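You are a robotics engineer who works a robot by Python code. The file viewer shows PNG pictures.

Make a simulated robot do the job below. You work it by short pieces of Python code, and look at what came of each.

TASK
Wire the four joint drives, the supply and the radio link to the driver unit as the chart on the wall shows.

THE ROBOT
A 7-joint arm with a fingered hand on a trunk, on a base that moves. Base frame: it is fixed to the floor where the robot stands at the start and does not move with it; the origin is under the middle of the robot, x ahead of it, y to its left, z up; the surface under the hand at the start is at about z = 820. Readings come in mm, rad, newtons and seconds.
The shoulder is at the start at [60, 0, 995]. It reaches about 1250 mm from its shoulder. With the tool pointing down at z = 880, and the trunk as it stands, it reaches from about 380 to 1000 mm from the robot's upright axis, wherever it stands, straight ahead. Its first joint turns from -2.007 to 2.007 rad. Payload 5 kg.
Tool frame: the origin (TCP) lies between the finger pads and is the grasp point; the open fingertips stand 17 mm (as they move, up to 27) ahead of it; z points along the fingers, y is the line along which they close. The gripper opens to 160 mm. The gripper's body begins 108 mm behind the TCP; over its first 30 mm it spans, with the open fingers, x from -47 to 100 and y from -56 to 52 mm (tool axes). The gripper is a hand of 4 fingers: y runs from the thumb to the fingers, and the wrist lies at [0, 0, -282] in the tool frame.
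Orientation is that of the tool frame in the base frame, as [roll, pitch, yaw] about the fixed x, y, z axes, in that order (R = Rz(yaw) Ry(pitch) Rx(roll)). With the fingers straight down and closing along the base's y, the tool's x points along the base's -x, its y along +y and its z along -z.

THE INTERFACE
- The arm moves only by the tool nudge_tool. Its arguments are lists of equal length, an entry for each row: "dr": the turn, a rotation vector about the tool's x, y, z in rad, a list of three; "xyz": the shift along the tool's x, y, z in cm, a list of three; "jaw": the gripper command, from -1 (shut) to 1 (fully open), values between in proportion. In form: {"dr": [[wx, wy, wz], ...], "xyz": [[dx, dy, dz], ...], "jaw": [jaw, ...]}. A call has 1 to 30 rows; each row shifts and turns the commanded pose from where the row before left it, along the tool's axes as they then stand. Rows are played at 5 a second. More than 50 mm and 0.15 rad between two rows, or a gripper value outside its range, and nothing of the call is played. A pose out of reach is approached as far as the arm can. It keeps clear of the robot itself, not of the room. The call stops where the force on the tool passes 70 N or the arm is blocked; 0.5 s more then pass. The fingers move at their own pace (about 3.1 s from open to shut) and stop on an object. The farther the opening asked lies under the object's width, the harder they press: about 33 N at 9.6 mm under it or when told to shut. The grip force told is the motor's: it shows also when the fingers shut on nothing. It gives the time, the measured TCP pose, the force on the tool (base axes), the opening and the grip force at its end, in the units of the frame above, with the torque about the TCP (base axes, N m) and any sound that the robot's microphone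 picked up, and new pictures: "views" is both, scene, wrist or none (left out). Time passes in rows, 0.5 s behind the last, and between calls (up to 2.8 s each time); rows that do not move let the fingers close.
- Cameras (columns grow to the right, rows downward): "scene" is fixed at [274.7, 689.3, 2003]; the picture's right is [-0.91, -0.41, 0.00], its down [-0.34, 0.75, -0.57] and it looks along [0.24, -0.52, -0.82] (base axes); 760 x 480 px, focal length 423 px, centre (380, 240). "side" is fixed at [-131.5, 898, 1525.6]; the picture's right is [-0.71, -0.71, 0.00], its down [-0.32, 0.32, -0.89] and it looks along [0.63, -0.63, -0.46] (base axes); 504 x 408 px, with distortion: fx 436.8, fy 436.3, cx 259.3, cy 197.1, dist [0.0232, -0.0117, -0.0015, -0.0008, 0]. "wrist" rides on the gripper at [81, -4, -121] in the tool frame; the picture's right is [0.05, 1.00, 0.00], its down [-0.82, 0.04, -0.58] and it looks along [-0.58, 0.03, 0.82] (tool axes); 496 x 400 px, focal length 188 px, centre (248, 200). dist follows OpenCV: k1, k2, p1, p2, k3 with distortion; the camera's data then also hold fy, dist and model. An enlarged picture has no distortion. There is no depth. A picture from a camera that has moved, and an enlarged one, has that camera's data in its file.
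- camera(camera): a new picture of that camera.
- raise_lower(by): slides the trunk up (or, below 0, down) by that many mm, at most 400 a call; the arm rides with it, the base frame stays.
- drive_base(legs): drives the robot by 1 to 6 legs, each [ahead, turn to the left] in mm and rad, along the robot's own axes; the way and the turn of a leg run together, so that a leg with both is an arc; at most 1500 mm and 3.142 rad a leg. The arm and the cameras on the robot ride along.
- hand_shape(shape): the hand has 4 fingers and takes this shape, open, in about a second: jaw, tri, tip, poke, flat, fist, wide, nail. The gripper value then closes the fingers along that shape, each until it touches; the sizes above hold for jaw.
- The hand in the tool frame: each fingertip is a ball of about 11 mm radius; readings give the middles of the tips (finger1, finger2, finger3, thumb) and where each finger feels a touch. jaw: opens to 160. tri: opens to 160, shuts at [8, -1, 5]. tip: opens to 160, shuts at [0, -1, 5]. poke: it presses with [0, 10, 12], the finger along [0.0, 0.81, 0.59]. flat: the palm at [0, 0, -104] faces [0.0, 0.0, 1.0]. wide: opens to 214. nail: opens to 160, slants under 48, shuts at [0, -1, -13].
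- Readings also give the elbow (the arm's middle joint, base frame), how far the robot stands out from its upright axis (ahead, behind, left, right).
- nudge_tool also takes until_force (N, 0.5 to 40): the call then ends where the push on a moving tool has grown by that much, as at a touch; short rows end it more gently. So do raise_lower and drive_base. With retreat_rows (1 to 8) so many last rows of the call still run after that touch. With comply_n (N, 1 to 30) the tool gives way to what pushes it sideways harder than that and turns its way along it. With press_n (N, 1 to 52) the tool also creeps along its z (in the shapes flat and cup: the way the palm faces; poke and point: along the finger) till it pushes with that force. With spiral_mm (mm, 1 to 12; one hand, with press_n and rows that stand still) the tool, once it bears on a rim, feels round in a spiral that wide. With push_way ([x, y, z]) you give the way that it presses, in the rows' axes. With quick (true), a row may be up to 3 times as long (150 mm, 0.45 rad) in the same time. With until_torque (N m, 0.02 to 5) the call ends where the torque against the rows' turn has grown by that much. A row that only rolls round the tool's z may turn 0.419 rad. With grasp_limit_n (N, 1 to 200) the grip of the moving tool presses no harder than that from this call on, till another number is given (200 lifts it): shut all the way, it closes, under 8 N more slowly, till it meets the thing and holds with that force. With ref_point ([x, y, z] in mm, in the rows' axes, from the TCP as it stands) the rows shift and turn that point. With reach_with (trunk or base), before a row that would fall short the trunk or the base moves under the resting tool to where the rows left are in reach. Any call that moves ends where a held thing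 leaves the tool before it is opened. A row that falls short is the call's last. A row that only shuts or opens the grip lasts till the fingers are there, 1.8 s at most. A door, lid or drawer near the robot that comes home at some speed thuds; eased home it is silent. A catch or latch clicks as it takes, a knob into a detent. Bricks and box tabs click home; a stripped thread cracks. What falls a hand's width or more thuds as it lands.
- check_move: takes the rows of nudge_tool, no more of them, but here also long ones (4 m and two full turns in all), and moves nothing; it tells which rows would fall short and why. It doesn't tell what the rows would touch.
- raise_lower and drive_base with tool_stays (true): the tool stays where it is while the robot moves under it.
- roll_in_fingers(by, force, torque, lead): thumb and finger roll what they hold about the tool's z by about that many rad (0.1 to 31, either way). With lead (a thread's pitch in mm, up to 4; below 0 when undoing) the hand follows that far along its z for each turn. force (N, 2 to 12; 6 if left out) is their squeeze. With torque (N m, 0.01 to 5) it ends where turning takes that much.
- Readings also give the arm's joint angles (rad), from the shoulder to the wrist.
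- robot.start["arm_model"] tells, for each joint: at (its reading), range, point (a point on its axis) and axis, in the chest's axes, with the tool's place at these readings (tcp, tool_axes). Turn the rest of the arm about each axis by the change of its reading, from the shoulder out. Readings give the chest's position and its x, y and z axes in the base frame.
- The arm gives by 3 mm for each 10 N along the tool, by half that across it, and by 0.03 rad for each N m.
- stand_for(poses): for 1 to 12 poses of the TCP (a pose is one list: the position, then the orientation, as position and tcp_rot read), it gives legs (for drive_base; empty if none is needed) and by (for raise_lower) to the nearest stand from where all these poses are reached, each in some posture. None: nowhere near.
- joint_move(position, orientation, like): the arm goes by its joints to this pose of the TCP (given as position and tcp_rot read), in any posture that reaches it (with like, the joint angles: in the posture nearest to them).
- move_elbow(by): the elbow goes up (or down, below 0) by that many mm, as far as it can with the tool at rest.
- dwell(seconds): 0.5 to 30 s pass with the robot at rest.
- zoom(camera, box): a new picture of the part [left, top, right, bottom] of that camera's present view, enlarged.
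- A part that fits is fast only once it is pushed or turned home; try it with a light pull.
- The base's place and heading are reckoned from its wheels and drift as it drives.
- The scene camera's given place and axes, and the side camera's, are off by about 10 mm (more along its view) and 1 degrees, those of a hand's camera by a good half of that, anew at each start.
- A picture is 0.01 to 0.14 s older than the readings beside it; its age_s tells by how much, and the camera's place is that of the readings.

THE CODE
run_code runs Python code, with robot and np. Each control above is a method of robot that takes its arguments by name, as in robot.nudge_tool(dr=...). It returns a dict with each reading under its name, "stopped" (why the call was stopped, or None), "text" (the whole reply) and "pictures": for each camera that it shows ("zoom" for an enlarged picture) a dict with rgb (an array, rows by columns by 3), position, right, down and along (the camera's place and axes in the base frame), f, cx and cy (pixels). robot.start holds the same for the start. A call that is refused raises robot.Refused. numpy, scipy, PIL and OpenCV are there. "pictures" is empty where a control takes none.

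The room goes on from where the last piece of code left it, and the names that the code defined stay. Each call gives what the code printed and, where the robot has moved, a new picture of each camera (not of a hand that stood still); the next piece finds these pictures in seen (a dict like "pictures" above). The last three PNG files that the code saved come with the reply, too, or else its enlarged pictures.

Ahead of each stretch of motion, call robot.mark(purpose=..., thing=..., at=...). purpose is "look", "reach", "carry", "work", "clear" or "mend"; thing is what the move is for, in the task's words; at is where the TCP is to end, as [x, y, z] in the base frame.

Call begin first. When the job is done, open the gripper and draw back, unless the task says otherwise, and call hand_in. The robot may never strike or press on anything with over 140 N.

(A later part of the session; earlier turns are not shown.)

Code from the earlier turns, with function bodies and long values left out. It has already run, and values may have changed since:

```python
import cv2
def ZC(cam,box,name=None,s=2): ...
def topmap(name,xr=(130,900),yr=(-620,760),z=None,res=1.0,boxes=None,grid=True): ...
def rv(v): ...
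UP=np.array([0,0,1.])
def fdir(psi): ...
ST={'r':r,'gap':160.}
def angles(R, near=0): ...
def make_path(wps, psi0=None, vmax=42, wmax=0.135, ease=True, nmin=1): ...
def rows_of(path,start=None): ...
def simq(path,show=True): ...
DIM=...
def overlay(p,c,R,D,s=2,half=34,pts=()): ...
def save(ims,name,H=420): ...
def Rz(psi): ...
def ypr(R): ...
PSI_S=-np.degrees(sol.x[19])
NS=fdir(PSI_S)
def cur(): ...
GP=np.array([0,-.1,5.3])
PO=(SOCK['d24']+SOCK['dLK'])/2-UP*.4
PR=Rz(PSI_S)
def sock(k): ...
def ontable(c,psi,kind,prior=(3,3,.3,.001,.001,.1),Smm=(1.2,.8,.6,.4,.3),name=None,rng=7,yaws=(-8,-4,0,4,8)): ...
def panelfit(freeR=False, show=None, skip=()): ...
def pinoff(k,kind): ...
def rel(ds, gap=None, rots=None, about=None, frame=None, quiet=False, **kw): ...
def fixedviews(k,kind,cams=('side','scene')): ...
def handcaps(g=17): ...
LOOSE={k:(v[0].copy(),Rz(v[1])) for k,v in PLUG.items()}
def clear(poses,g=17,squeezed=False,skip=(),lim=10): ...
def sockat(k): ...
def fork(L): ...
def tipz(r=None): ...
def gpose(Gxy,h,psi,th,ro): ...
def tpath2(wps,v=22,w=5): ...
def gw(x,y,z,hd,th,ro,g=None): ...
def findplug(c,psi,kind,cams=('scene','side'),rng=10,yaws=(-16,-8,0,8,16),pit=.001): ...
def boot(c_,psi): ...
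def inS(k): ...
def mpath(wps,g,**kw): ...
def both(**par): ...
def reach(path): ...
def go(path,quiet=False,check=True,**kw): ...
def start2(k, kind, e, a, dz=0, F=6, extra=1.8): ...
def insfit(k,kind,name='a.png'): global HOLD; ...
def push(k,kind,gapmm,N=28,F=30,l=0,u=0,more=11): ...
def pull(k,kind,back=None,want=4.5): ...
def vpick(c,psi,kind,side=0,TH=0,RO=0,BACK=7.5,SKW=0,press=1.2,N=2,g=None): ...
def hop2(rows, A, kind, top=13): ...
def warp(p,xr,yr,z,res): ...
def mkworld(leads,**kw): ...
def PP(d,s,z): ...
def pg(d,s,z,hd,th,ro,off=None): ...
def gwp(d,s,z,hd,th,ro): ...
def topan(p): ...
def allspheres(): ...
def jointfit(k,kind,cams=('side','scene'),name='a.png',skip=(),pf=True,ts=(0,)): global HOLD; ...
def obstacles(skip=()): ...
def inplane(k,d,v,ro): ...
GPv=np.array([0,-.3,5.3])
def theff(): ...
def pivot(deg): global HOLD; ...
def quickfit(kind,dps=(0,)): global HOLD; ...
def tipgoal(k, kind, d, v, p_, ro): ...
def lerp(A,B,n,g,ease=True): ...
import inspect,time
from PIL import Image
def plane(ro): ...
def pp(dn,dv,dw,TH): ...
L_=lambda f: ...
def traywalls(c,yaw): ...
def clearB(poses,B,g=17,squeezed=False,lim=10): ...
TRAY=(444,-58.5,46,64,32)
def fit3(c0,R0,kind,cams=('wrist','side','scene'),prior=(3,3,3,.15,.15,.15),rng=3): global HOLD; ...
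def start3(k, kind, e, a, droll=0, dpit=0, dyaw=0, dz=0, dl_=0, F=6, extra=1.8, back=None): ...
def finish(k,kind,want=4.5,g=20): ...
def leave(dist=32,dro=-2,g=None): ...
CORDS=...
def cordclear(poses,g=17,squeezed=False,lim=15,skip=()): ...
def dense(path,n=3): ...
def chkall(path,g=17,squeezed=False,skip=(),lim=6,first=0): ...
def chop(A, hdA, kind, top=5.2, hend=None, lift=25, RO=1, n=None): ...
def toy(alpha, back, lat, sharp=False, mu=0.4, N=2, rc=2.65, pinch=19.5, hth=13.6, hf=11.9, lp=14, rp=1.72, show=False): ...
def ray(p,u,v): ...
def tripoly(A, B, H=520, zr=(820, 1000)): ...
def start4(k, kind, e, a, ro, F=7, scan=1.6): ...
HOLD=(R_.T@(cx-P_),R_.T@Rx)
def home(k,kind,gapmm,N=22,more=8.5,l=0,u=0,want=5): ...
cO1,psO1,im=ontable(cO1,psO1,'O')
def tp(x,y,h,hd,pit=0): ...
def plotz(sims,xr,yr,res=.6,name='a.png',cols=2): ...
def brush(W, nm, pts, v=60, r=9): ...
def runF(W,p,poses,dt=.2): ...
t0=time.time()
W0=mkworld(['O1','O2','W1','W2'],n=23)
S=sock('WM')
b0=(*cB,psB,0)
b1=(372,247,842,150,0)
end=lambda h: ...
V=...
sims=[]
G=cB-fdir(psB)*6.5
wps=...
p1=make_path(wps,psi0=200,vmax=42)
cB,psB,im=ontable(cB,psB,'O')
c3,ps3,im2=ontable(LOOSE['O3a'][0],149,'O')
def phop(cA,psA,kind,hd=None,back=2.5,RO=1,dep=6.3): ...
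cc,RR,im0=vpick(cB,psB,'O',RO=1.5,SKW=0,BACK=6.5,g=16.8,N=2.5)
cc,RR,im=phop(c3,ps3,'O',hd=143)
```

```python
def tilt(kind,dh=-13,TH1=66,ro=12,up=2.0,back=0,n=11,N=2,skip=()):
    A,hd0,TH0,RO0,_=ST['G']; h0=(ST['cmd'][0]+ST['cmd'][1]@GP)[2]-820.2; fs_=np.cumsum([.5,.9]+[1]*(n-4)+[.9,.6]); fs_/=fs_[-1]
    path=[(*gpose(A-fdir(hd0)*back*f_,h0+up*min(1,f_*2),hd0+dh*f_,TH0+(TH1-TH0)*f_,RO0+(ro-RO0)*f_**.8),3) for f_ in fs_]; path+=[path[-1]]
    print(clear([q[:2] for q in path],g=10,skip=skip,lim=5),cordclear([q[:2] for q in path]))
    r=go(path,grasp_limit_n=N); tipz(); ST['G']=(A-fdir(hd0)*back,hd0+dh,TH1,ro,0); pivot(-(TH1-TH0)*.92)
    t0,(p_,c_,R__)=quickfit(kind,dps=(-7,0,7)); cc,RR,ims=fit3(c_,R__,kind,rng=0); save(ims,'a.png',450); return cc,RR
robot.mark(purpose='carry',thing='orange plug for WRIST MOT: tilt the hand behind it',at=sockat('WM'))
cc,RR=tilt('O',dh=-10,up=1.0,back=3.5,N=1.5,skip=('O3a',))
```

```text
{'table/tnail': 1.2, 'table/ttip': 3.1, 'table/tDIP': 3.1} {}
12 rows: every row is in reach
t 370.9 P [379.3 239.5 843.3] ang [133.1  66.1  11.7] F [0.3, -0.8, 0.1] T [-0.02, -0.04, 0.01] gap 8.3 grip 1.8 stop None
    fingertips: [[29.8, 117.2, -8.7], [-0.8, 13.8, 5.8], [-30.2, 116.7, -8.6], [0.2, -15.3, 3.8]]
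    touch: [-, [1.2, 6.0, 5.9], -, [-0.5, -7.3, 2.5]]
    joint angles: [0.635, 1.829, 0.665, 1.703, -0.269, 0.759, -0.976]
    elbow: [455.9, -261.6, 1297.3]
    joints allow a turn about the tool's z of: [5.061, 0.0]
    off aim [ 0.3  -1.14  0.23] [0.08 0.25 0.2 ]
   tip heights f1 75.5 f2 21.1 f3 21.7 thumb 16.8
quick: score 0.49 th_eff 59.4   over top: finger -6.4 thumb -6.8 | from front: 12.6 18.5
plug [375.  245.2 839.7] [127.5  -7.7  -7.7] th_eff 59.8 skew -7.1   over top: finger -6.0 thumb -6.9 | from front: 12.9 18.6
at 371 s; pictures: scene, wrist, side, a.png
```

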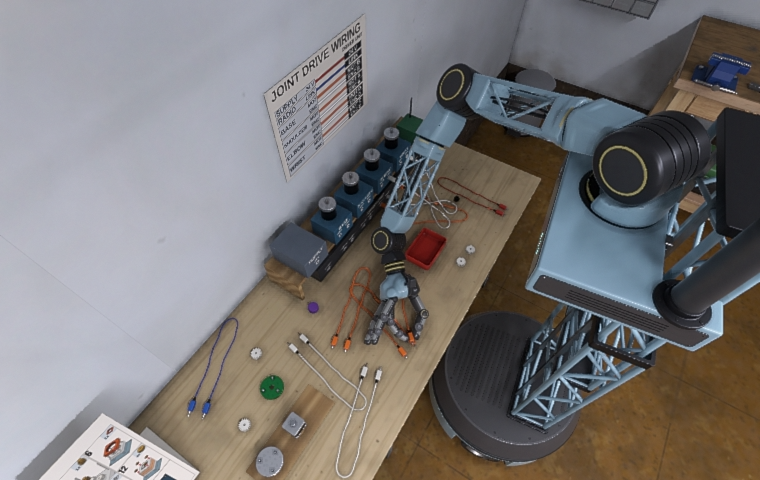

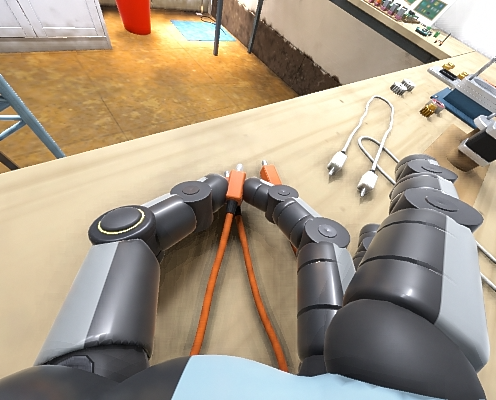

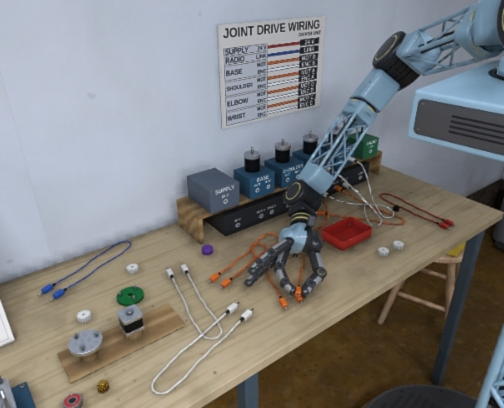

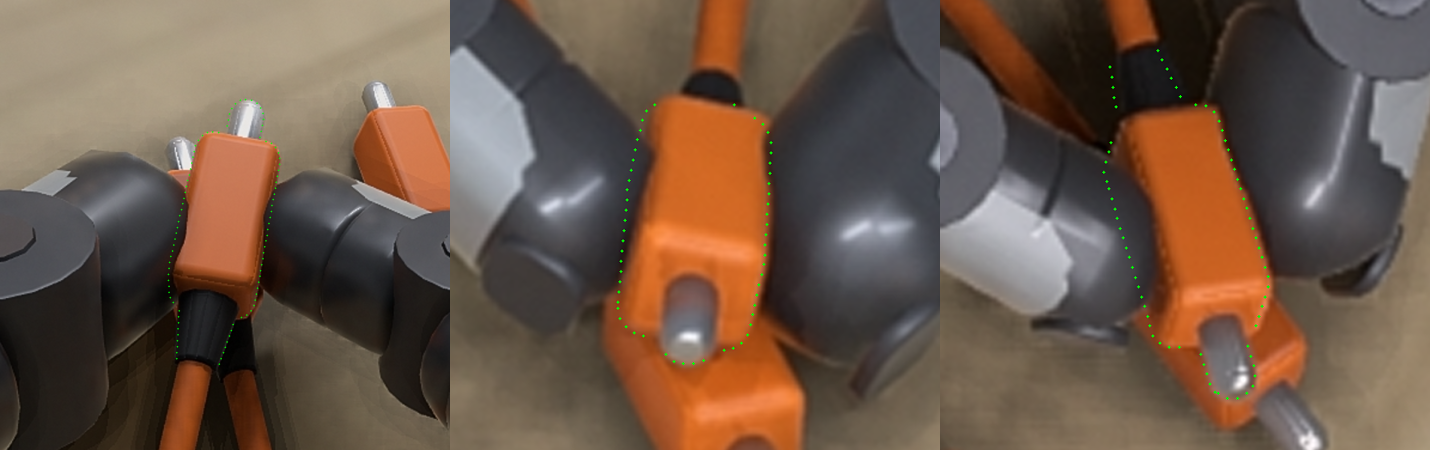

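```python
CORDS.pop('O2lo',None); LOOSE['O1a']=(cO1,Rz(psO1))
for th in (45,55):
  for ro in (28,35,45,55):
    ps_=[pg(d,-159,938.3,PSI_S,th,ro,off=0) for d in (34,25,17)]
    print(th,ro,clear(ps_,g=9,squeezed=True,lim=5),cordclear(ps_,9,True,lim=6))
ST['pan']=(PO,PR); keep=HOLD; pivot(10); RO=35; Pt,Rt=tipgoal('WM','O',7,0,52-theff(),RO); a_=angles(Rt); HOLD=keep
wps=[gw(378,232,868,131,64,12),gw(380,190,935,122,62,12),gw(385,30,1065,88,58,14),gw(410,-165,1095,45,56,18),gw(505,-268,1040,6,54,28),(Pt-NS*18+UP*16,*a_,0),(Pt,*a_,0)]
path=[(*ST['cmd'],0)]+mpath(wps,0,psi0=133,vmax=44,wmax=.145); chkall(path,g=9,squeezed=True,first=2,skip=('O3a',)); reach(path); o=simq(path)
```

```text
45 28 {'EEboot/tMCP': 4.4, 'module/tnail': 2.1} {'W1up/tprox': -2.1, 'W1up/tMCP': -2.5, 'W1up/tmid': -0.1}
45 35 {'EEboot/tMCP': 1.4, 'module/tnail': 2.1} {'W1up/tprox': -9.3, 'W1up/tMCP': -9.5, 'W1up/tmid': -7.3}
45 45 {'EEboot/tMCP': 1.6, 'module/tnail': 2.1} {'W1up/tprox': -14.0, 'W1up/tMCP': -15.9, 'W1up/tmid': -11.2}
45 55 {'module/tnail': 2.1} {'W1up/tprox': -15.8, 'W1up/tMCP': -16.7, 'W1up/tmid': -10.8}
55 28 {'module/tnail': 1.6} {'W1up/tprox': -2.9, 'W1up/tMCP': -2.9, 'W1up/tmid': -0.9}
55 35 {'module/tnail': 1.6} {'W1up/tprox': -7.9, 'W1up/tMCP': -8.9, 'W1up/tmid': -5.9}
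55 45 {'module/tnail': 1.6} {'W1up/tprox': -9.5, 'W1up/tMCP': -12.5, 'W1up/tmid': -7.2}
55 55 {'module/tnail': 1.6} {'W1up/tprox': -9.5, 'W1up/tMCP': -11.7, 'W1up/tmid': -6.2}
24 rows {} {'W1up/tprox': -2.1, 'W1up/tMCP': -2.7, 'W1up/tmid': -0.7}
24 rows: would fall short: row 22 (row 22: joint 5, 7 at its end (1 is at the shoulder); short by 44.0 mm and 0.105 rad; another posture of the arm reaches the last pose; with reach_with the robot looks for a place from which the rows are in reach)
[[ 0.63  1.83  0.67  1.71 -0.26  0.75 -0.98  0.  ]
 [ 0.81  1.64  0.66  1.99 -0.22  0.56 -0.93  0.  ]
 [ 1.15  1.46  0.68  2.27 -0.14  0.39 -0.94  0.  ]
 [ 1.56  1.35  0.72  2.42 -0.05  0.28 -0.99  0.  ]
 [ 1.9   1.34  0.78  2.46  0.07  0.17 -1.03  0.  ]
 [ 1.95  1.47  0.83  2.51 -0.11 -0.16 -0.8   0.26]
 [ 1.79  1.48  0.7   2.48 -0.45 -0.84 -0.25  0.  ]
 [ 1.38  1.67  0.69  2.27 -0.22 -1.4  -0.18  0.  ]]
[ 1.28  1.68  0.67  2.17 -0.19 -1.38 -0.11  0.  ] max step 0.4
at 371 s; pictures: scene, wrist, side
```

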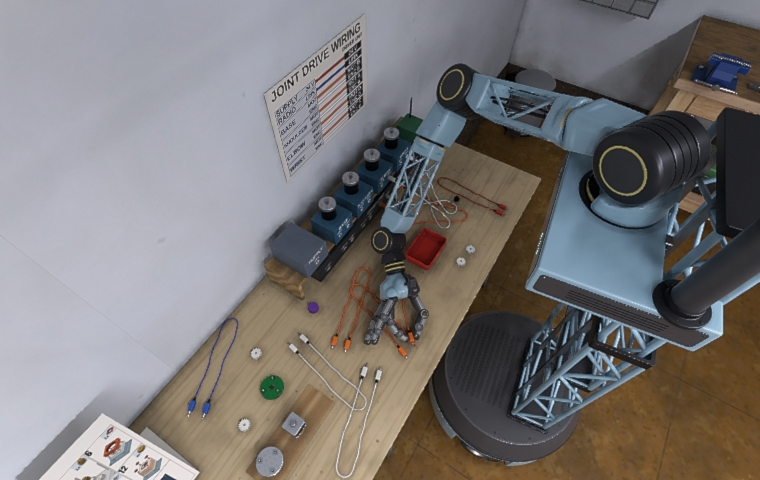

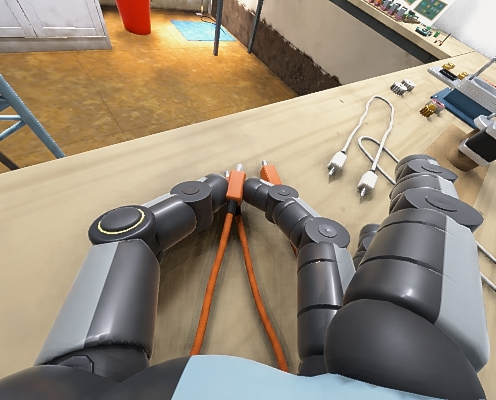

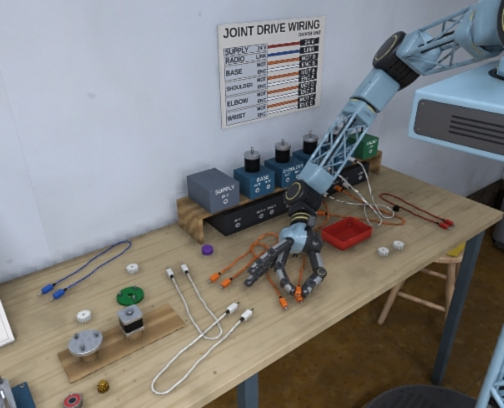

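```python
keep=HOLD; pivot(10); RO=27; Pt,Rt=tipgoal('WM','O',7,0,52-theff(),RO); a_=angles(Rt); HOLD=keep
def chk(path):
    pp=path if len(path)<=30 else path[(len(path)-1)%2::2]
    return robot.check_move(**rows_of(pp,ST['cmd']))['text'].split('\n')[0][:130]
cands={}
for nm,(x1,x2,h1,h2,t1,t2) in {'a':(420,440,88,45,58,56),'b':(385,410,70,25,58,56),'c':(385,410,105,60,58,56),'d':(385,410,88,45,42,40),'e':(420,450,70,25,48,48),'f':(440,470,100,55,45,45),'g':(385,410,88,45,68,66)}.items():
    wps=[gw(378,232,868,131,64,12),gw(382,190,935,122,62,12),gw(x1,30,1065,h1,t1,14),gw(x2,-165,1095,h2,t2,18),gw(510,-268,1040,6,53,24),(Pt-NS*18+UP*16,*a_,0),(Pt,*a_,0)]
    cands[nm]=[(*ST['cmd'],0)]+mpath(wps,0,psi0=133,vmax=44,wmax=.145); print(nm,len(cands[nm]),chk(cands[nm]))
```

```text
a 24 would fall short: row 22 (row 22: joint 5, 7 at its end (1 is at the shoulder); short by 43.0 mm and 0.087 rad; another posture of
b 24 would fall short: row 12, 13, 14, 15, 16, 17 (row 12: joint 4 at its end (1 is at the shoulder); short by 10.0 mm and 0.052 rad; a
c 26 would fall short: row 24 (row 24: joint 5, 7 at its end (1 is at the shoulder); short by 43.0 mm and 0.087 rad; another posture of
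d 24 would fall short: row 11, 12, 15 (row 11: joint 4 at its end (1 is at the shoulder); short by 29.0 mm and 0.105 rad; another postu
e 24 would fall short: row 12, 13, 14, 16 (row 12: joint 4 at its end (1 is at the shoulder); short by 30.0 mm and 0.14 rad; another po
f 25 would fall short: row 23 (row 23: joint 5, 7 at its end (1 is at the shoulder); short by 43.0 mm and 0.087 rad; another posture of
g 25 would fall short: row 23 (row 23: joint 5, 7 at its end (1 is at the shoulder); short by 41.0 mm and 0.087 rad; another posture of
at 371 s; pictures: scene, wrist, side
```

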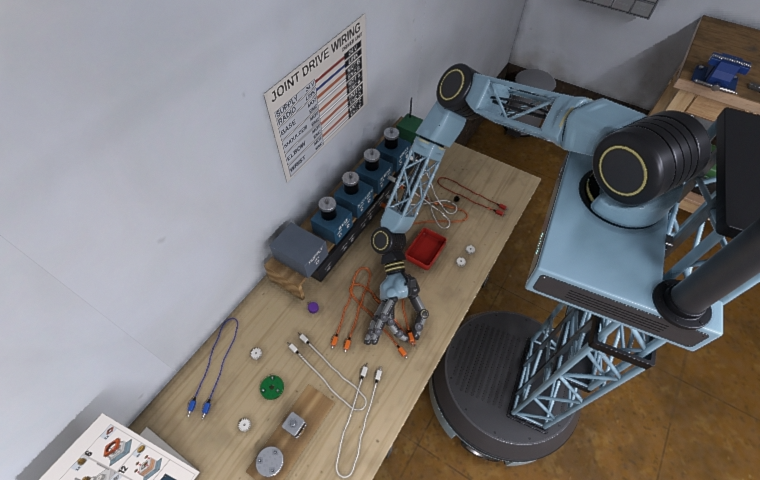

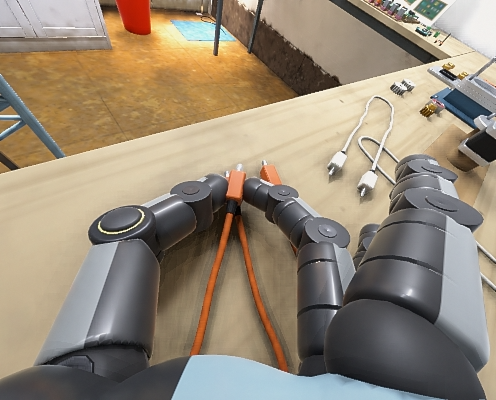

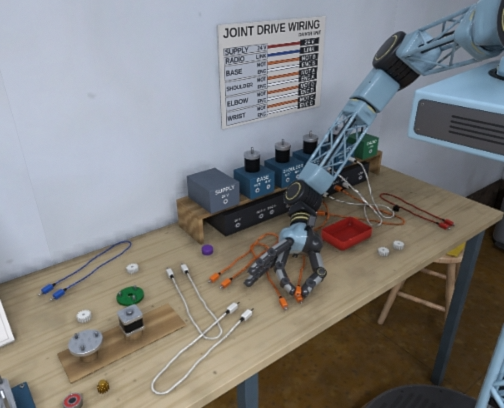

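```python
for x1,x2 in ((450,490),(470,520)):
  for z1,z2 in ((1040,1060),):
    for h1,h2 in ((70,25),(55,15),(88,45)):
      for t in (55,45,35):
        wps=[gw(378,232,868,131,64,12),gw(395,185,935,115,60,12),gw(x1,20,z1,h1,t,14),gw(x2,-170,z2,h2,t,18),gw(535,-268,1020,2,52,24),(Pt-NS*18+UP*16,*a_,0),(Pt,*a_,0)]
        nm=(x1,z1,h1,t); cands[nm]=[(*ST['cmd'],0)]+mpath(wps,0,psi0=133,vmax=44,wmax=.145); print(nm,len(cands[nm]),chk(cands[nm])[:100])
```

```text
(450, 1040, 70, 55) 23 would fall short: row 21 (row 21: joint 5, 7 at its end (1 is at the shoulder); short by 42.0 mm and
(450, 1040, 70, 45) 23 every row is in reach
(450, 1040, 70, 35) 24 would fall short: row 13, 15 (row 13: joint 4 at its end (1 is at the shoulder); short by 33.0 mm an
(450, 1040, 55, 55) 24 would fall short: row 15 (row 15: joint 4 at its end (1 is at the shoulder); short by 34.0 mm and 0.
(450, 1040, 55, 45) 24 would fall short: row 12, 13, 14, 16 (row 12: joint 4 at its end (1 is at the shoulder); short by 8.
(450, 1040, 55, 35) 25 would fall short: row 12, 13, 14 (row 12: joint 4 at its end (1 is at the shoulder); short by 18.0 m
(450, 1040, 88, 55) 24 would fall short: row 22 (row 22: joint 5, 7 at its end (1 is at the shoulder); short by 43.0 mm and
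(450, 1040, 88, 45) 23 every row is in reach
(450, 1040, 88, 35) 24 every row is in reach
(470, 1040, 70, 55) 23 would fall short: row 21 (row 21: joint 5, 7 at its end (1 is at the shoulder); short by 42.0 mm and
(470, 1040, 70, 45) 23 every row is in reach
(470, 1040, 70, 35) 24 every row is in reach
(470, 1040, 55, 55) 23 every row is in reach
(470, 1040, 55, 45) 24 would fall short: row 13, 14 (row 13: joint 4 at its end (1 is at the shoulder); short by 8.0 mm and
(470, 1040, 55, 35) 25 would fall short: row 13, 14 (row 13: joint 4 at its end (1 is at the shoulder); short by 22.0 mm an
(470, 1040, 88, 55) 24 would fall short: row 22 (row 22: joint 5, 7 at its end (1 is at the shoulder); short by 43.0 mm and
(470, 1040, 88, 45) 24 every row is in reach
(470, 1040, 88, 35) 24 every row is in reach
at 371 s; pictures: scene, wrist, side
```

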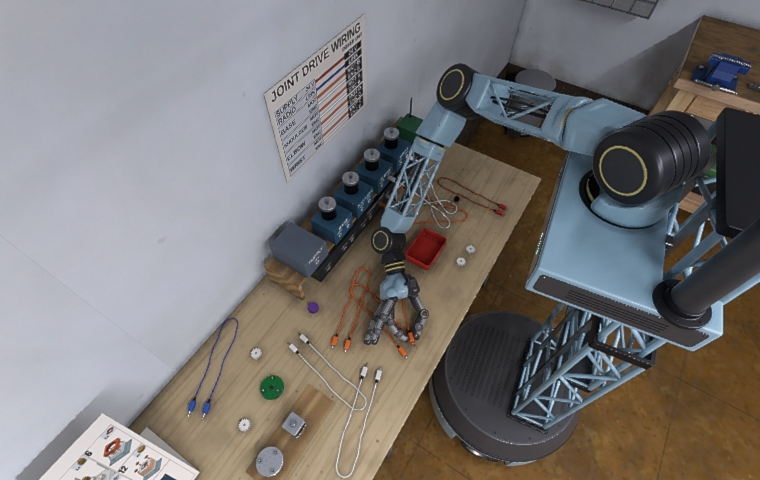

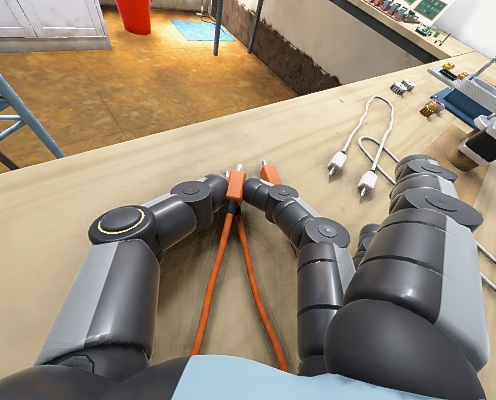

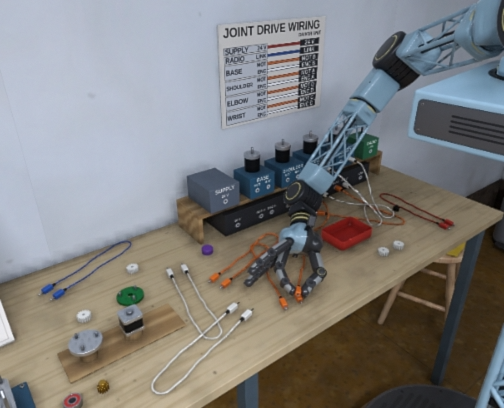

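```python
wps=[gw(378,232,868,131,64,12),gw(395,185,935,117,58,12),gw(465,20,1050,78,41,14),gw(505,-170,1075,34,41,18),gw(530,-268,1025,3,50,24),(Pt-NS*18+UP*16,*a_,0),(Pt,*a_,0)]
path=[(*ST['cmd'],0)]+mpath(wps,0,psi0=133,vmax=44,wmax=.145); print(chk(path)); chkall(path,g=9,squeezed=True,first=2,skip=('O3a',))
W=fork(W0); W.run('O2b',tpath2([b0,(340,150,840,150,0),(375,245,840,128,0)],v=30)); W.hits={}
poses=[(q[0]+q[1]@HOLD[0],q[1]@HOLD[1]@rv(np.array([0,-np.radians(10*i/len(path)),0]))) for i,q in enumerate(path)]
W.run('O2b',poses); W.step(300); W.report(['O1a'],'plan'); plotz([(W,'plan')],(300,690),(-360,130),res=.7,cols=1)
```

```text
every row is in reach
23 rows {} {'W1up/tmid': 4.9, 'W1up/tprox': 4.5, 'W1up/tMCP': 4.5}
plan O1a [ 582 -115  827] [31  0  0] {'tray': 0.027}
at 371 s; pictures: scene, wrist, side, a.png
```

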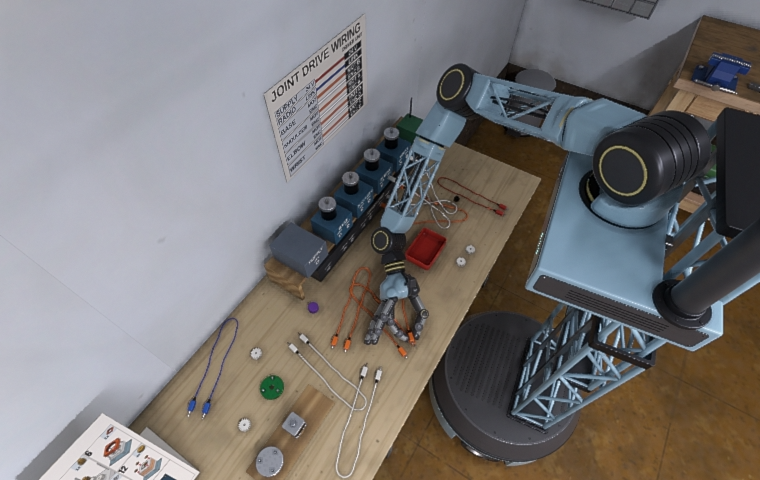

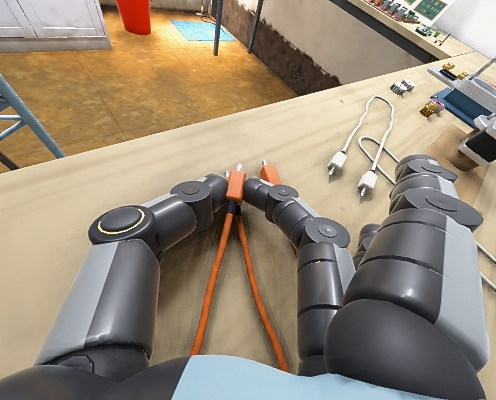

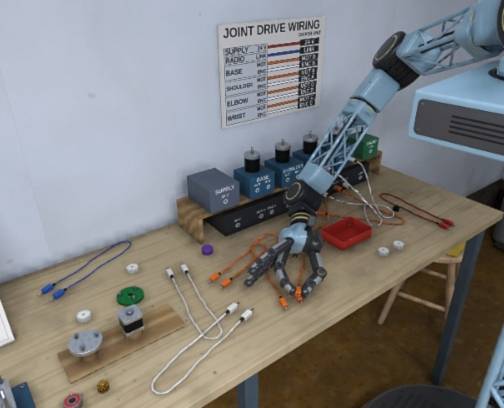

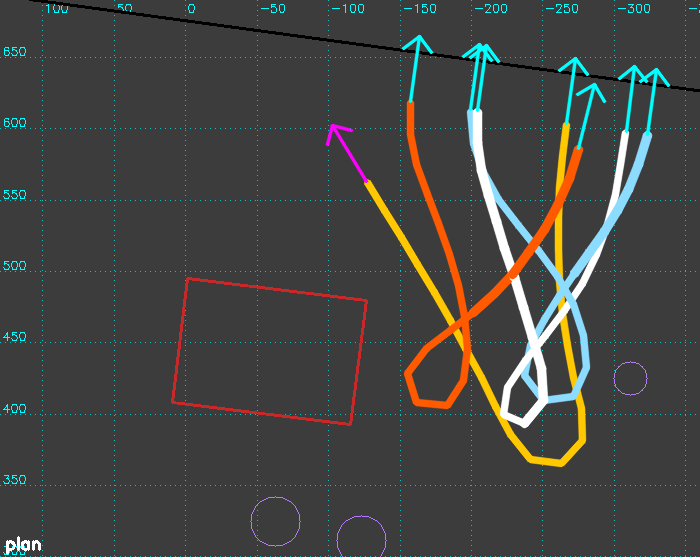

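```python
robot.mark(purpose='carry',thing='orange lead, plug for WRIST MOT',at=sockat('WM'))
r=go(path,check=False,grasp_limit_n=10)
panelfit(skip=('WM',)); t0,(p_,c_,R__)=quickfit('O',dps=(2,10,18,28)); e,a=pinoff('WM','O')
save([overlay(p_,c_,R__,DIM['O'])]+fixedviews('WM','O'),'a.png',480)
```

```text
t 376.2 P [ 602.1 -277.8  939.6] ang [-7.4 51.6 27.3] F [0.2, -0.2, -0.5] T [0.05, 0.02, -0.01] gap 5.4 grip 9.4 stop None
    fingertips: [[29.8, 96.2, 4.4], [-0.7, 11.6, 5.0], [-29.8, 95.3, 4.0], [-0.2, -13.9, 4.6]]
    touch: [-, [0.4, 5.9, 5.7], -, [-0.2, -7.2, 3.0]]
    joint angles: [1.471, 1.773, 0.784, 2.182, -0.19, -1.216, -0.239]
    elbow: [138.7, -477.0, 1330.5]
    joints allow a turn about the tool's z of: [0.349, -5.236]
    off aim [ 1.89  1.51 -0.67] [-0.21  0.22  0.17]
panel shift [-0.34  0.41 -0.78] turn [ 0.15 -0.03 -0.04] R 7.12 EM:48/0.02 RAD:48/0.02 dLK:0/9.00
quick: score 0.47 th_eff 57.0   over top: finger -6.3 thumb -6.7 | from front: 13.9 17.6
WM pin tip: in -4.90 left 1.41 up -3.49 | yaw -5.2 pitch(up) -3.1
at 376 s; pictures: scene, wrist, side, a.png
```

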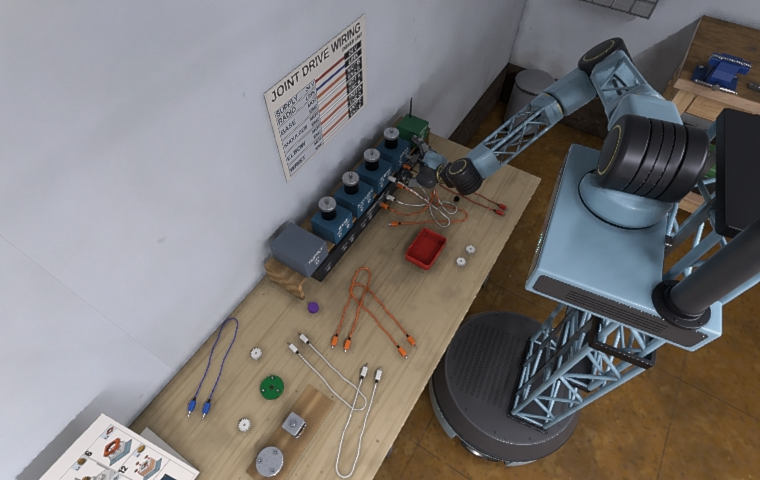

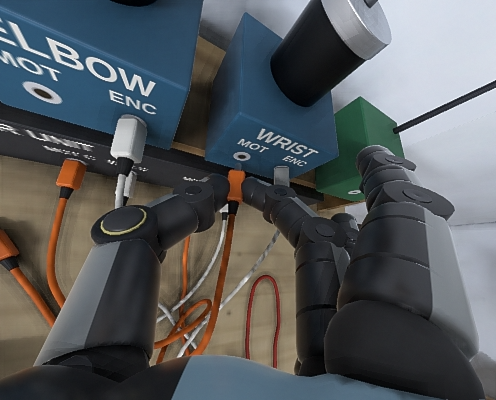

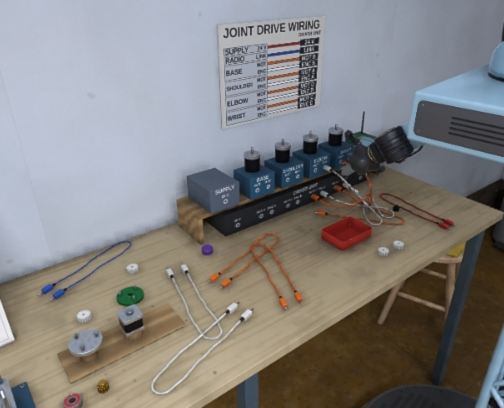

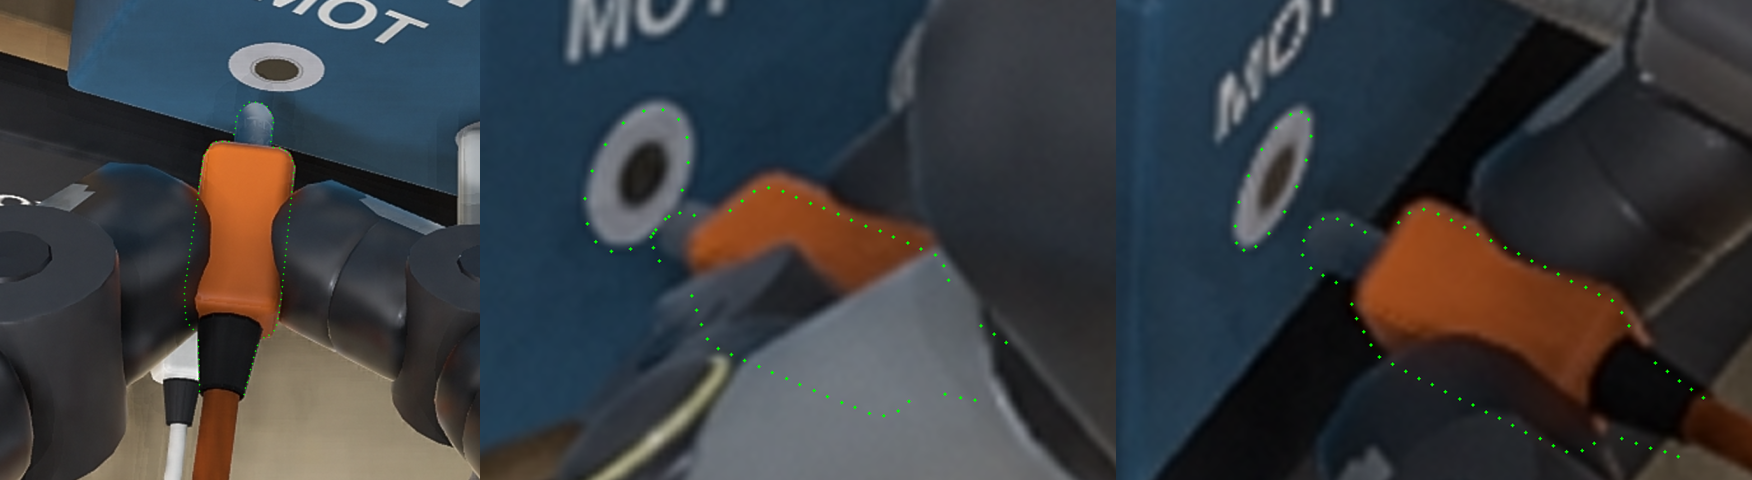

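```python
e,a=jointfit('WM','O',name='b.png')
robot.mark(purpose='work',thing='orange plug into WRIST MOT: start the pin',at=sockat('WM'))
r=start3('WM','O',e,a,dyaw=1.5); g_=insfit('WM','O')
```

```text
panel shift [-0.34  0.41 -0.78] turn [ 0.15 -0.03 -0.04] R 7.12 EM:48/0.02 RAD:48/0.02 dLK:0/9.00
pts [85, 16, 35] th_eff 59.3 skew -3.4   over top: finger -8.9 thumb -9.2 | from front: 12.6 16.3
WM pin tip: in -5.98 left 2.09 up -1.95 | yaw -6.2 pitch(up) -5.1
t 378.0 P [ 613.6 -284.   938.7] ang [-6.  51.6 27.3] F [-1.8, -0.2, 1.1] T [0.02, -0.03, -0.02] gap 6.1 grip 10.4 stop None
    fingertips: [[29.8, 96.2, 4.4], [-0.7, 11.6, 5.0], [-29.8, 95.3, 4.0], [0.2, -14.5, 3.8]]
    touch: [-, [0.2, 4.9, 4.3], -, [-0.1, -8.3, 4.5]]
    joint angles: [1.464, 1.756, 0.789, 2.159, -0.188, -1.171, -0.237]
    elbow: [141.8, -480.9, 1337.8]
    joints allow a turn about the tool's z of: [0.349, -5.236]
    F panel [-1.8 -0.4  1.1]
panel shift [-0.59 -1.16  0.77] turn [0.02 0.02 0.  ] R 7.12 EM:48/0.02 RAD:48/0.02 dLK:0/9.00
WM body to face 5.55 mm | yaw -1.0 pitch(up) 2.5 tool c [ 2.38 -1.    4.53]
   over top: finger -9.3 thumb -8.0 | from front: 12.3 15.9
at 379 s; pictures: scene, wrist, side, b.png, a.png
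```

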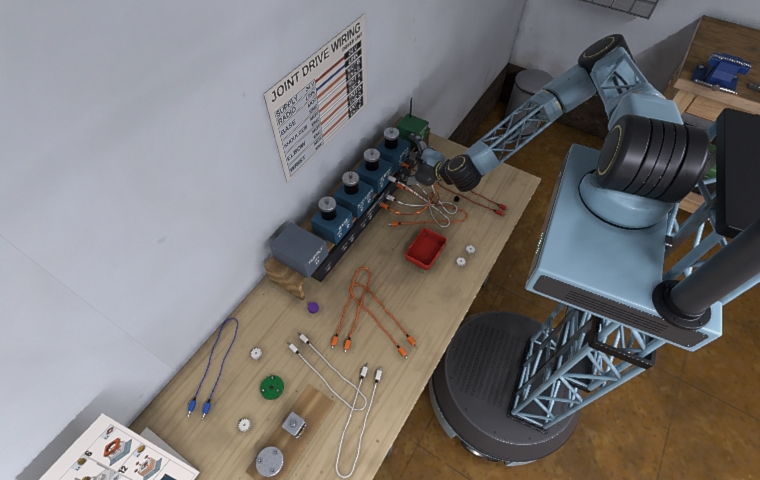

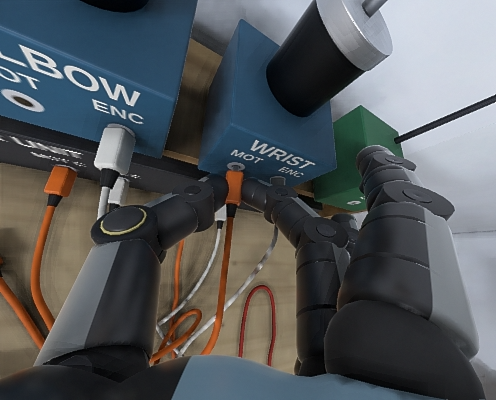

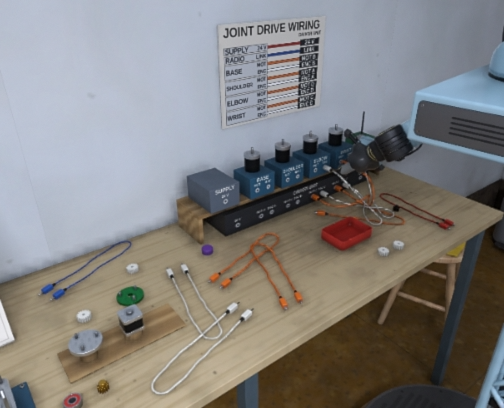

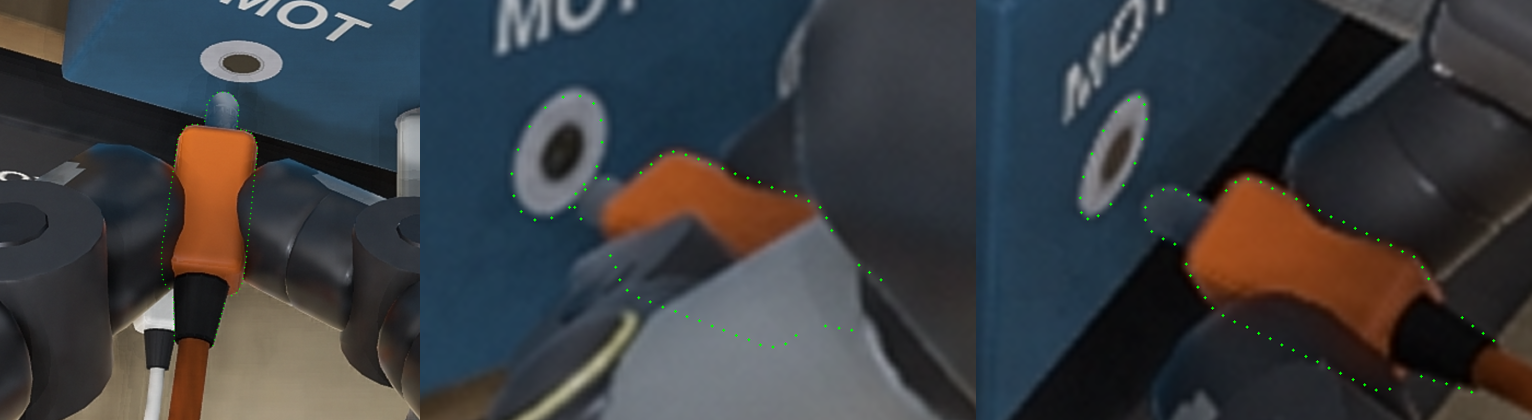

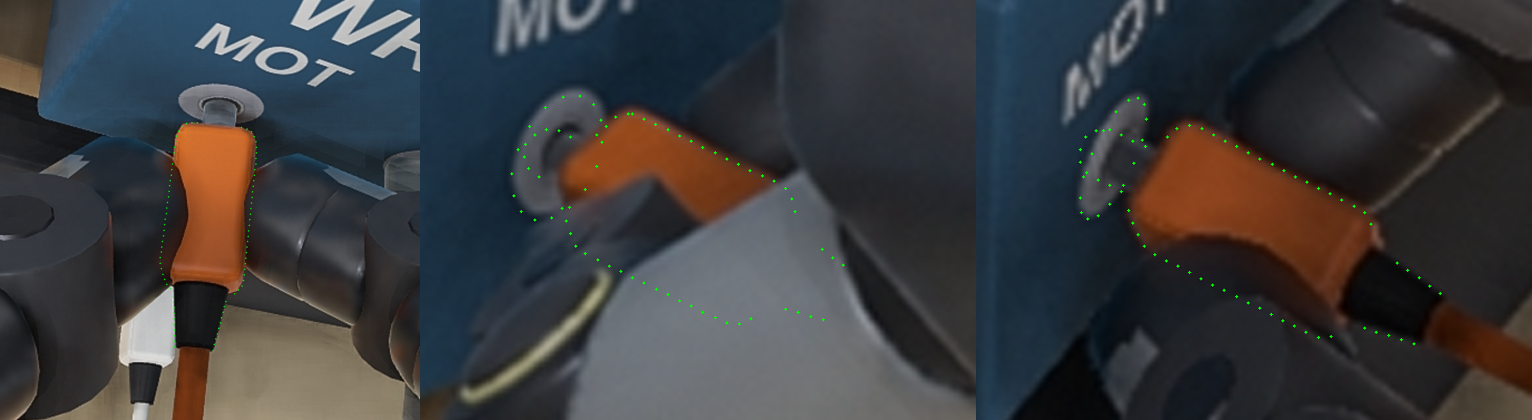

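```python
def regrip(k,kind,back,up,ro,feed=0,N=10):
    global HOLD
    vv=np.array([0,np.sin(np.radians(ro)),np.cos(np.radians(ro))]); X_=np.array([1.,0,0])
    if feed: r=rel([(X_*feed*f_).tolist() for f_ in (.5,1)],until_force=9,grasp_limit_n=14,quiet=True); print('fed',(PR.T@np.array(r['force'])).round(1))
    P_,R_=cur(); c0=P_+R_@HOLD[0]; R0=R_@HOLD[1]; sp=max(0,-(PR.T@np.array(ST['r']['force']))[0])*.4
    D=-X_*(back+sp)+vv*up
    r=rel([(-X_*sp*.7).tolist(),(-X_*sp).tolist(),(-X_*sp+(D+X_*sp)*.55).tolist(),D.tolist(),D.tolist(),D.tolist(),D.tolist()],gap=[16,16,16,16,16,0,0],grasp_limit_n=N,quiet=True)
    P_,R_=cur(); HOLD=(R_.T@(c0-P_),R_.T@R0); return insfit(k,kind)
g_=regrip('WM','O',6,2,RO,feed=3.0); print(ST['r']['force'],ST['r']['finger_gap'],ST['r']['finger_force'])
```

```text
fed [-8.8 -0.9  1.1]
panel shift [-1.29 -0.22  0.91] turn [0.04 0.02 0.04] R 7.12 EM:48/0.02 RAD:48/0.02 dLK:0/9.00
WM body to face 5.24 mm | yaw 1.2 pitch(up) 0.7 tool c [4.34 0.3  9.81]
   over top: finger -7.7 thumb -6.1 | from front: 18.4 20.5
[-0.5, 0.5, 0.1] 10.4 10.0
at 381 s; pictures: scene, wrist, side, a.png
```

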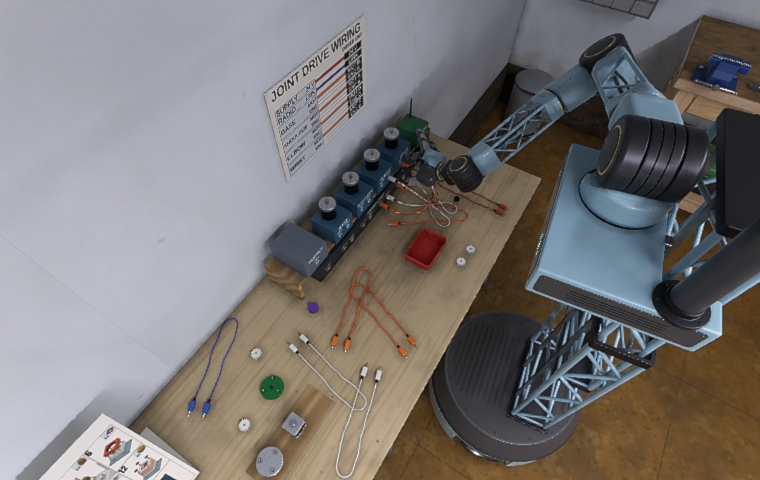

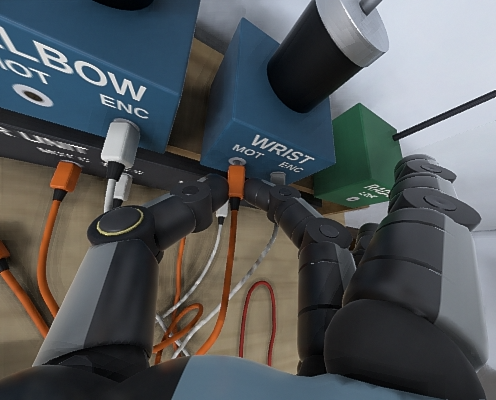

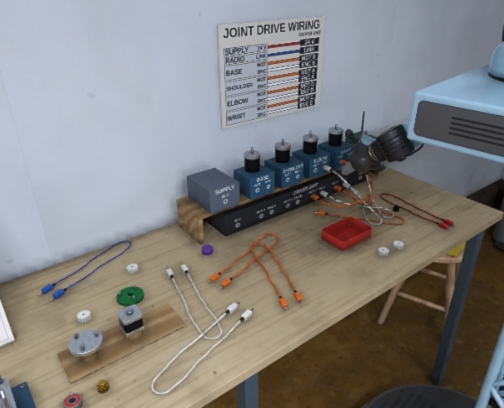

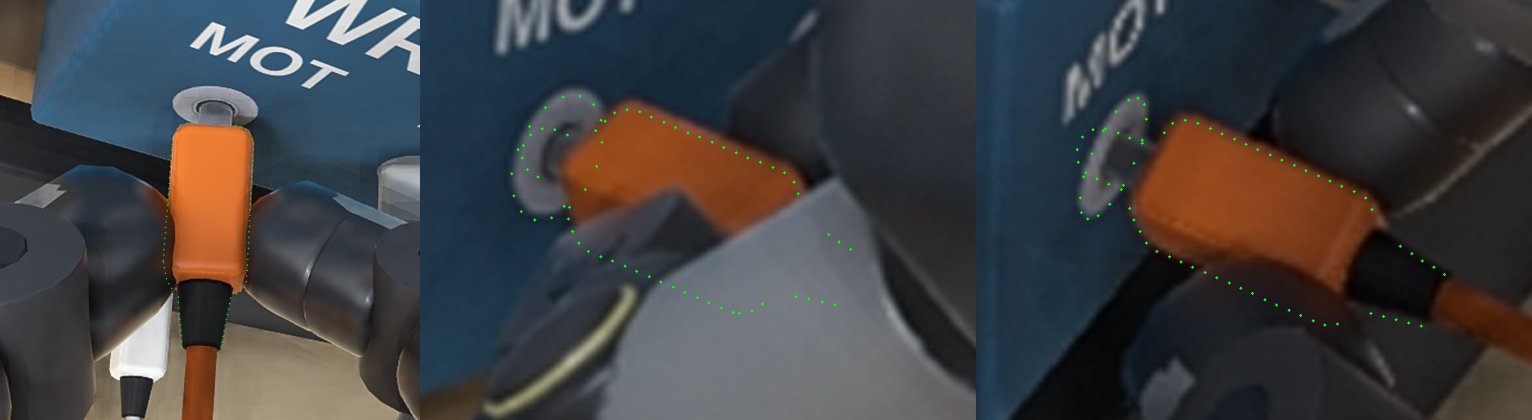

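```python
import inspect
ok=home('WM','O',5.3,N=24); print(ok)
```

```text
t 383.2 P [ 613.4 -282.9  942.6] ang [-6.2 51.4 27.2] F [-17.6, 1.2, 0.7] T [-0.04, 0.02, -0.1] gap 9.2 grip 24.6 stop None
    fingertips: [[29.8, 93.7, 3.7], [-0.8, 14.6, 5.7], [-30.1, 96.8, 4.2], [0.5, -15.0, 3.2]]
    touch: [-, [0.0, 7.7, 4.9], -, [0.6, -6.4, 2.8]]
    joint angles: [1.461, 1.759, 0.796, 2.157, -0.173, -1.175, -0.243]
    elbow: [143.8, -476.7, 1338.2]
    joints allow a turn about the tool's z of: [0.349, -5.236]
    heard: snap
    F panel [-17.6  -1.2   0.7]
panel shift [-0.8  -1.76  0.82] turn [ 0.04 -0.02 -0.05] R 7.12 EM:48/0.02 RAD:48/0.02 dLK:0/9.00
WM body to face 0.06 mm | yaw 1.3 pitch(up) 0.6 tool c [3.64 0.53 8.94]
   over top: finger -7.5 thumb -6.3 | from front: 17.4 19.3
t 384.5 back 12.9 pull [ 8.8 -0.4  0.3] []
panel shift [-0.23 -0.76  0.72] turn [ 0.13  0.02 -0.03] R 7.12 EM:48/0.01 RAD:48/0.01 dLK:0/9.00
WM body to face 0.51 mm | yaw 3.3 pitch(up) 1.0 tool c [ 4.52  0.06 10.29]
held 8.8 N; let go 19.7 ['EE', 'WE', 'WM', 'dEC', 'dED', 'dMC', 'dMD']
True
at 386 s; pictures: scene, wrist, side, a.png, b.png
```

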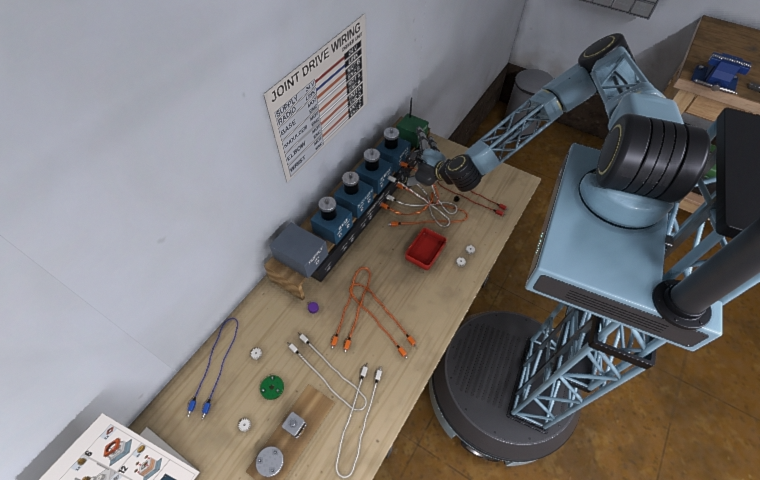

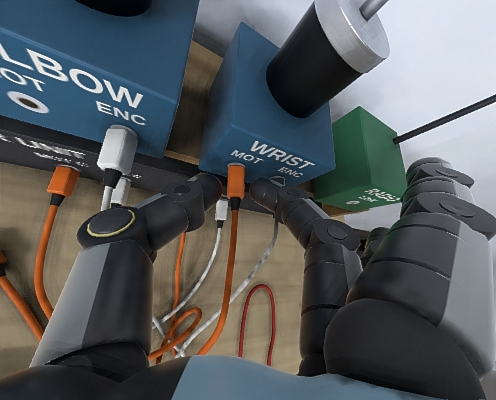

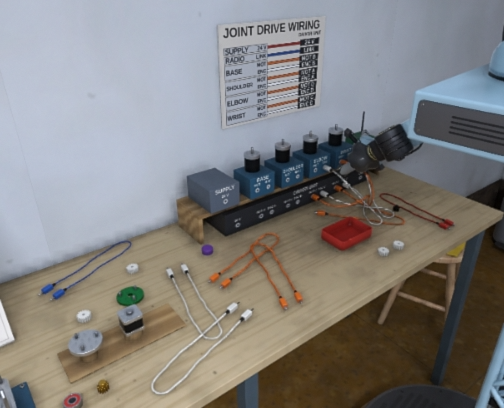

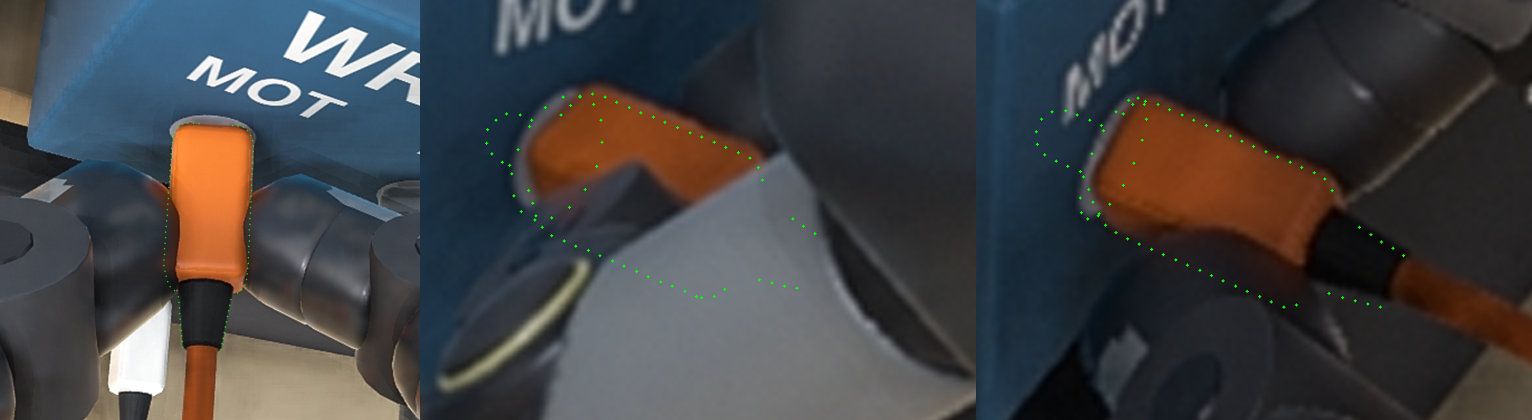

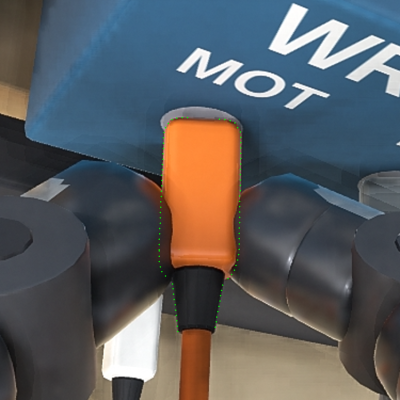

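```python
cO1,psO1,ims=findplug((580.5,-116.4),30.7,'O'); save(ims,'a.png',400)
topmap('b.png',xr=(300,760),yr=(-440,160),res=.5)
print(TRAY); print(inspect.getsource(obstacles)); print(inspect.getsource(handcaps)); print(GP,GPv,DIM)
```

```text
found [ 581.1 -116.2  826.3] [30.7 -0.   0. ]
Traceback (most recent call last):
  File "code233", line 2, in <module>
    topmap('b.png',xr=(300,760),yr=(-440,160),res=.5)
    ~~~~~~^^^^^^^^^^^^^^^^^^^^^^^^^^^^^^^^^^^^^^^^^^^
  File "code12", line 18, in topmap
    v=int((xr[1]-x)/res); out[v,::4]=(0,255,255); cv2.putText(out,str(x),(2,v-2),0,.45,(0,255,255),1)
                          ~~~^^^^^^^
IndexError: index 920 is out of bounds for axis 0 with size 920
at 386 s; pictures: a.png
```

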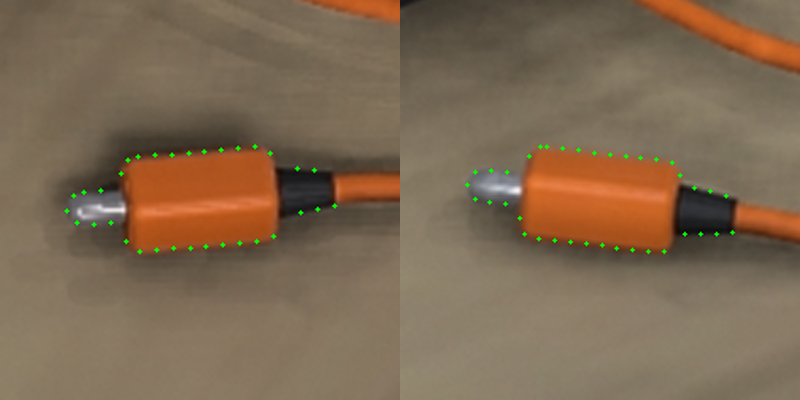

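```python
topmap('b.png',xr=(305,760),yr=(-445,160),res=.55)
p=ZC('scene',[370,150,490,260]); Image.fromarray(cv2.resize(p['rgb'],None,fx=1.6,fy=1.6,interpolation=cv2.INTER_CUBIC)).save('a.png')
p=ZC('side',[290,165,420,260]); Image.fromarray(cv2.resize(p['rgb'],None,fx=2,fy=2,interpolation=cv2.INTER_CUBIC)).save('c.png')
print(TRAY); print(GP,GPv,DIM)
```

```text
(444, -58.5, 46, 64, 32)
[ 0.  -0.1  5.3] [ 0.  -0.3  5.3] {'W': {'L': 26.0, 'W': 13.0, 'H': 13.0, 'r': 2.7, 'rp': 1.72, 'lp': 14, 'lb': 9.8, 'b0': 4.4, 'b1': 2.95}, 'O': {'L': 26.0, 'W': 13.0, 'H': 13.0, 'r': 2.7, 'rp': 2.75, 'lp': 9.5, 'lb': 9.8, 'b0': 4.4, 'b1': 2.95}, 'R': {'L': 26.0, 'W': 13.0, 'H': 13.0, 'r': 2.7, 'rp': 2.75, 'lp': 9.5, 'lb': 9.8, 'b0': 4.4, 'b1': 2.95}, 'B': {'L': 26.0, 'W': 13.0, 'H': 13.0, 'r': 2.7, 'rp': 1.72, 'lp': 14, 'lb': 9.8, 'b0': 4.4, 'b1': 2.95}}
at 386 s; pictures: b.png, a.png, c.png
```

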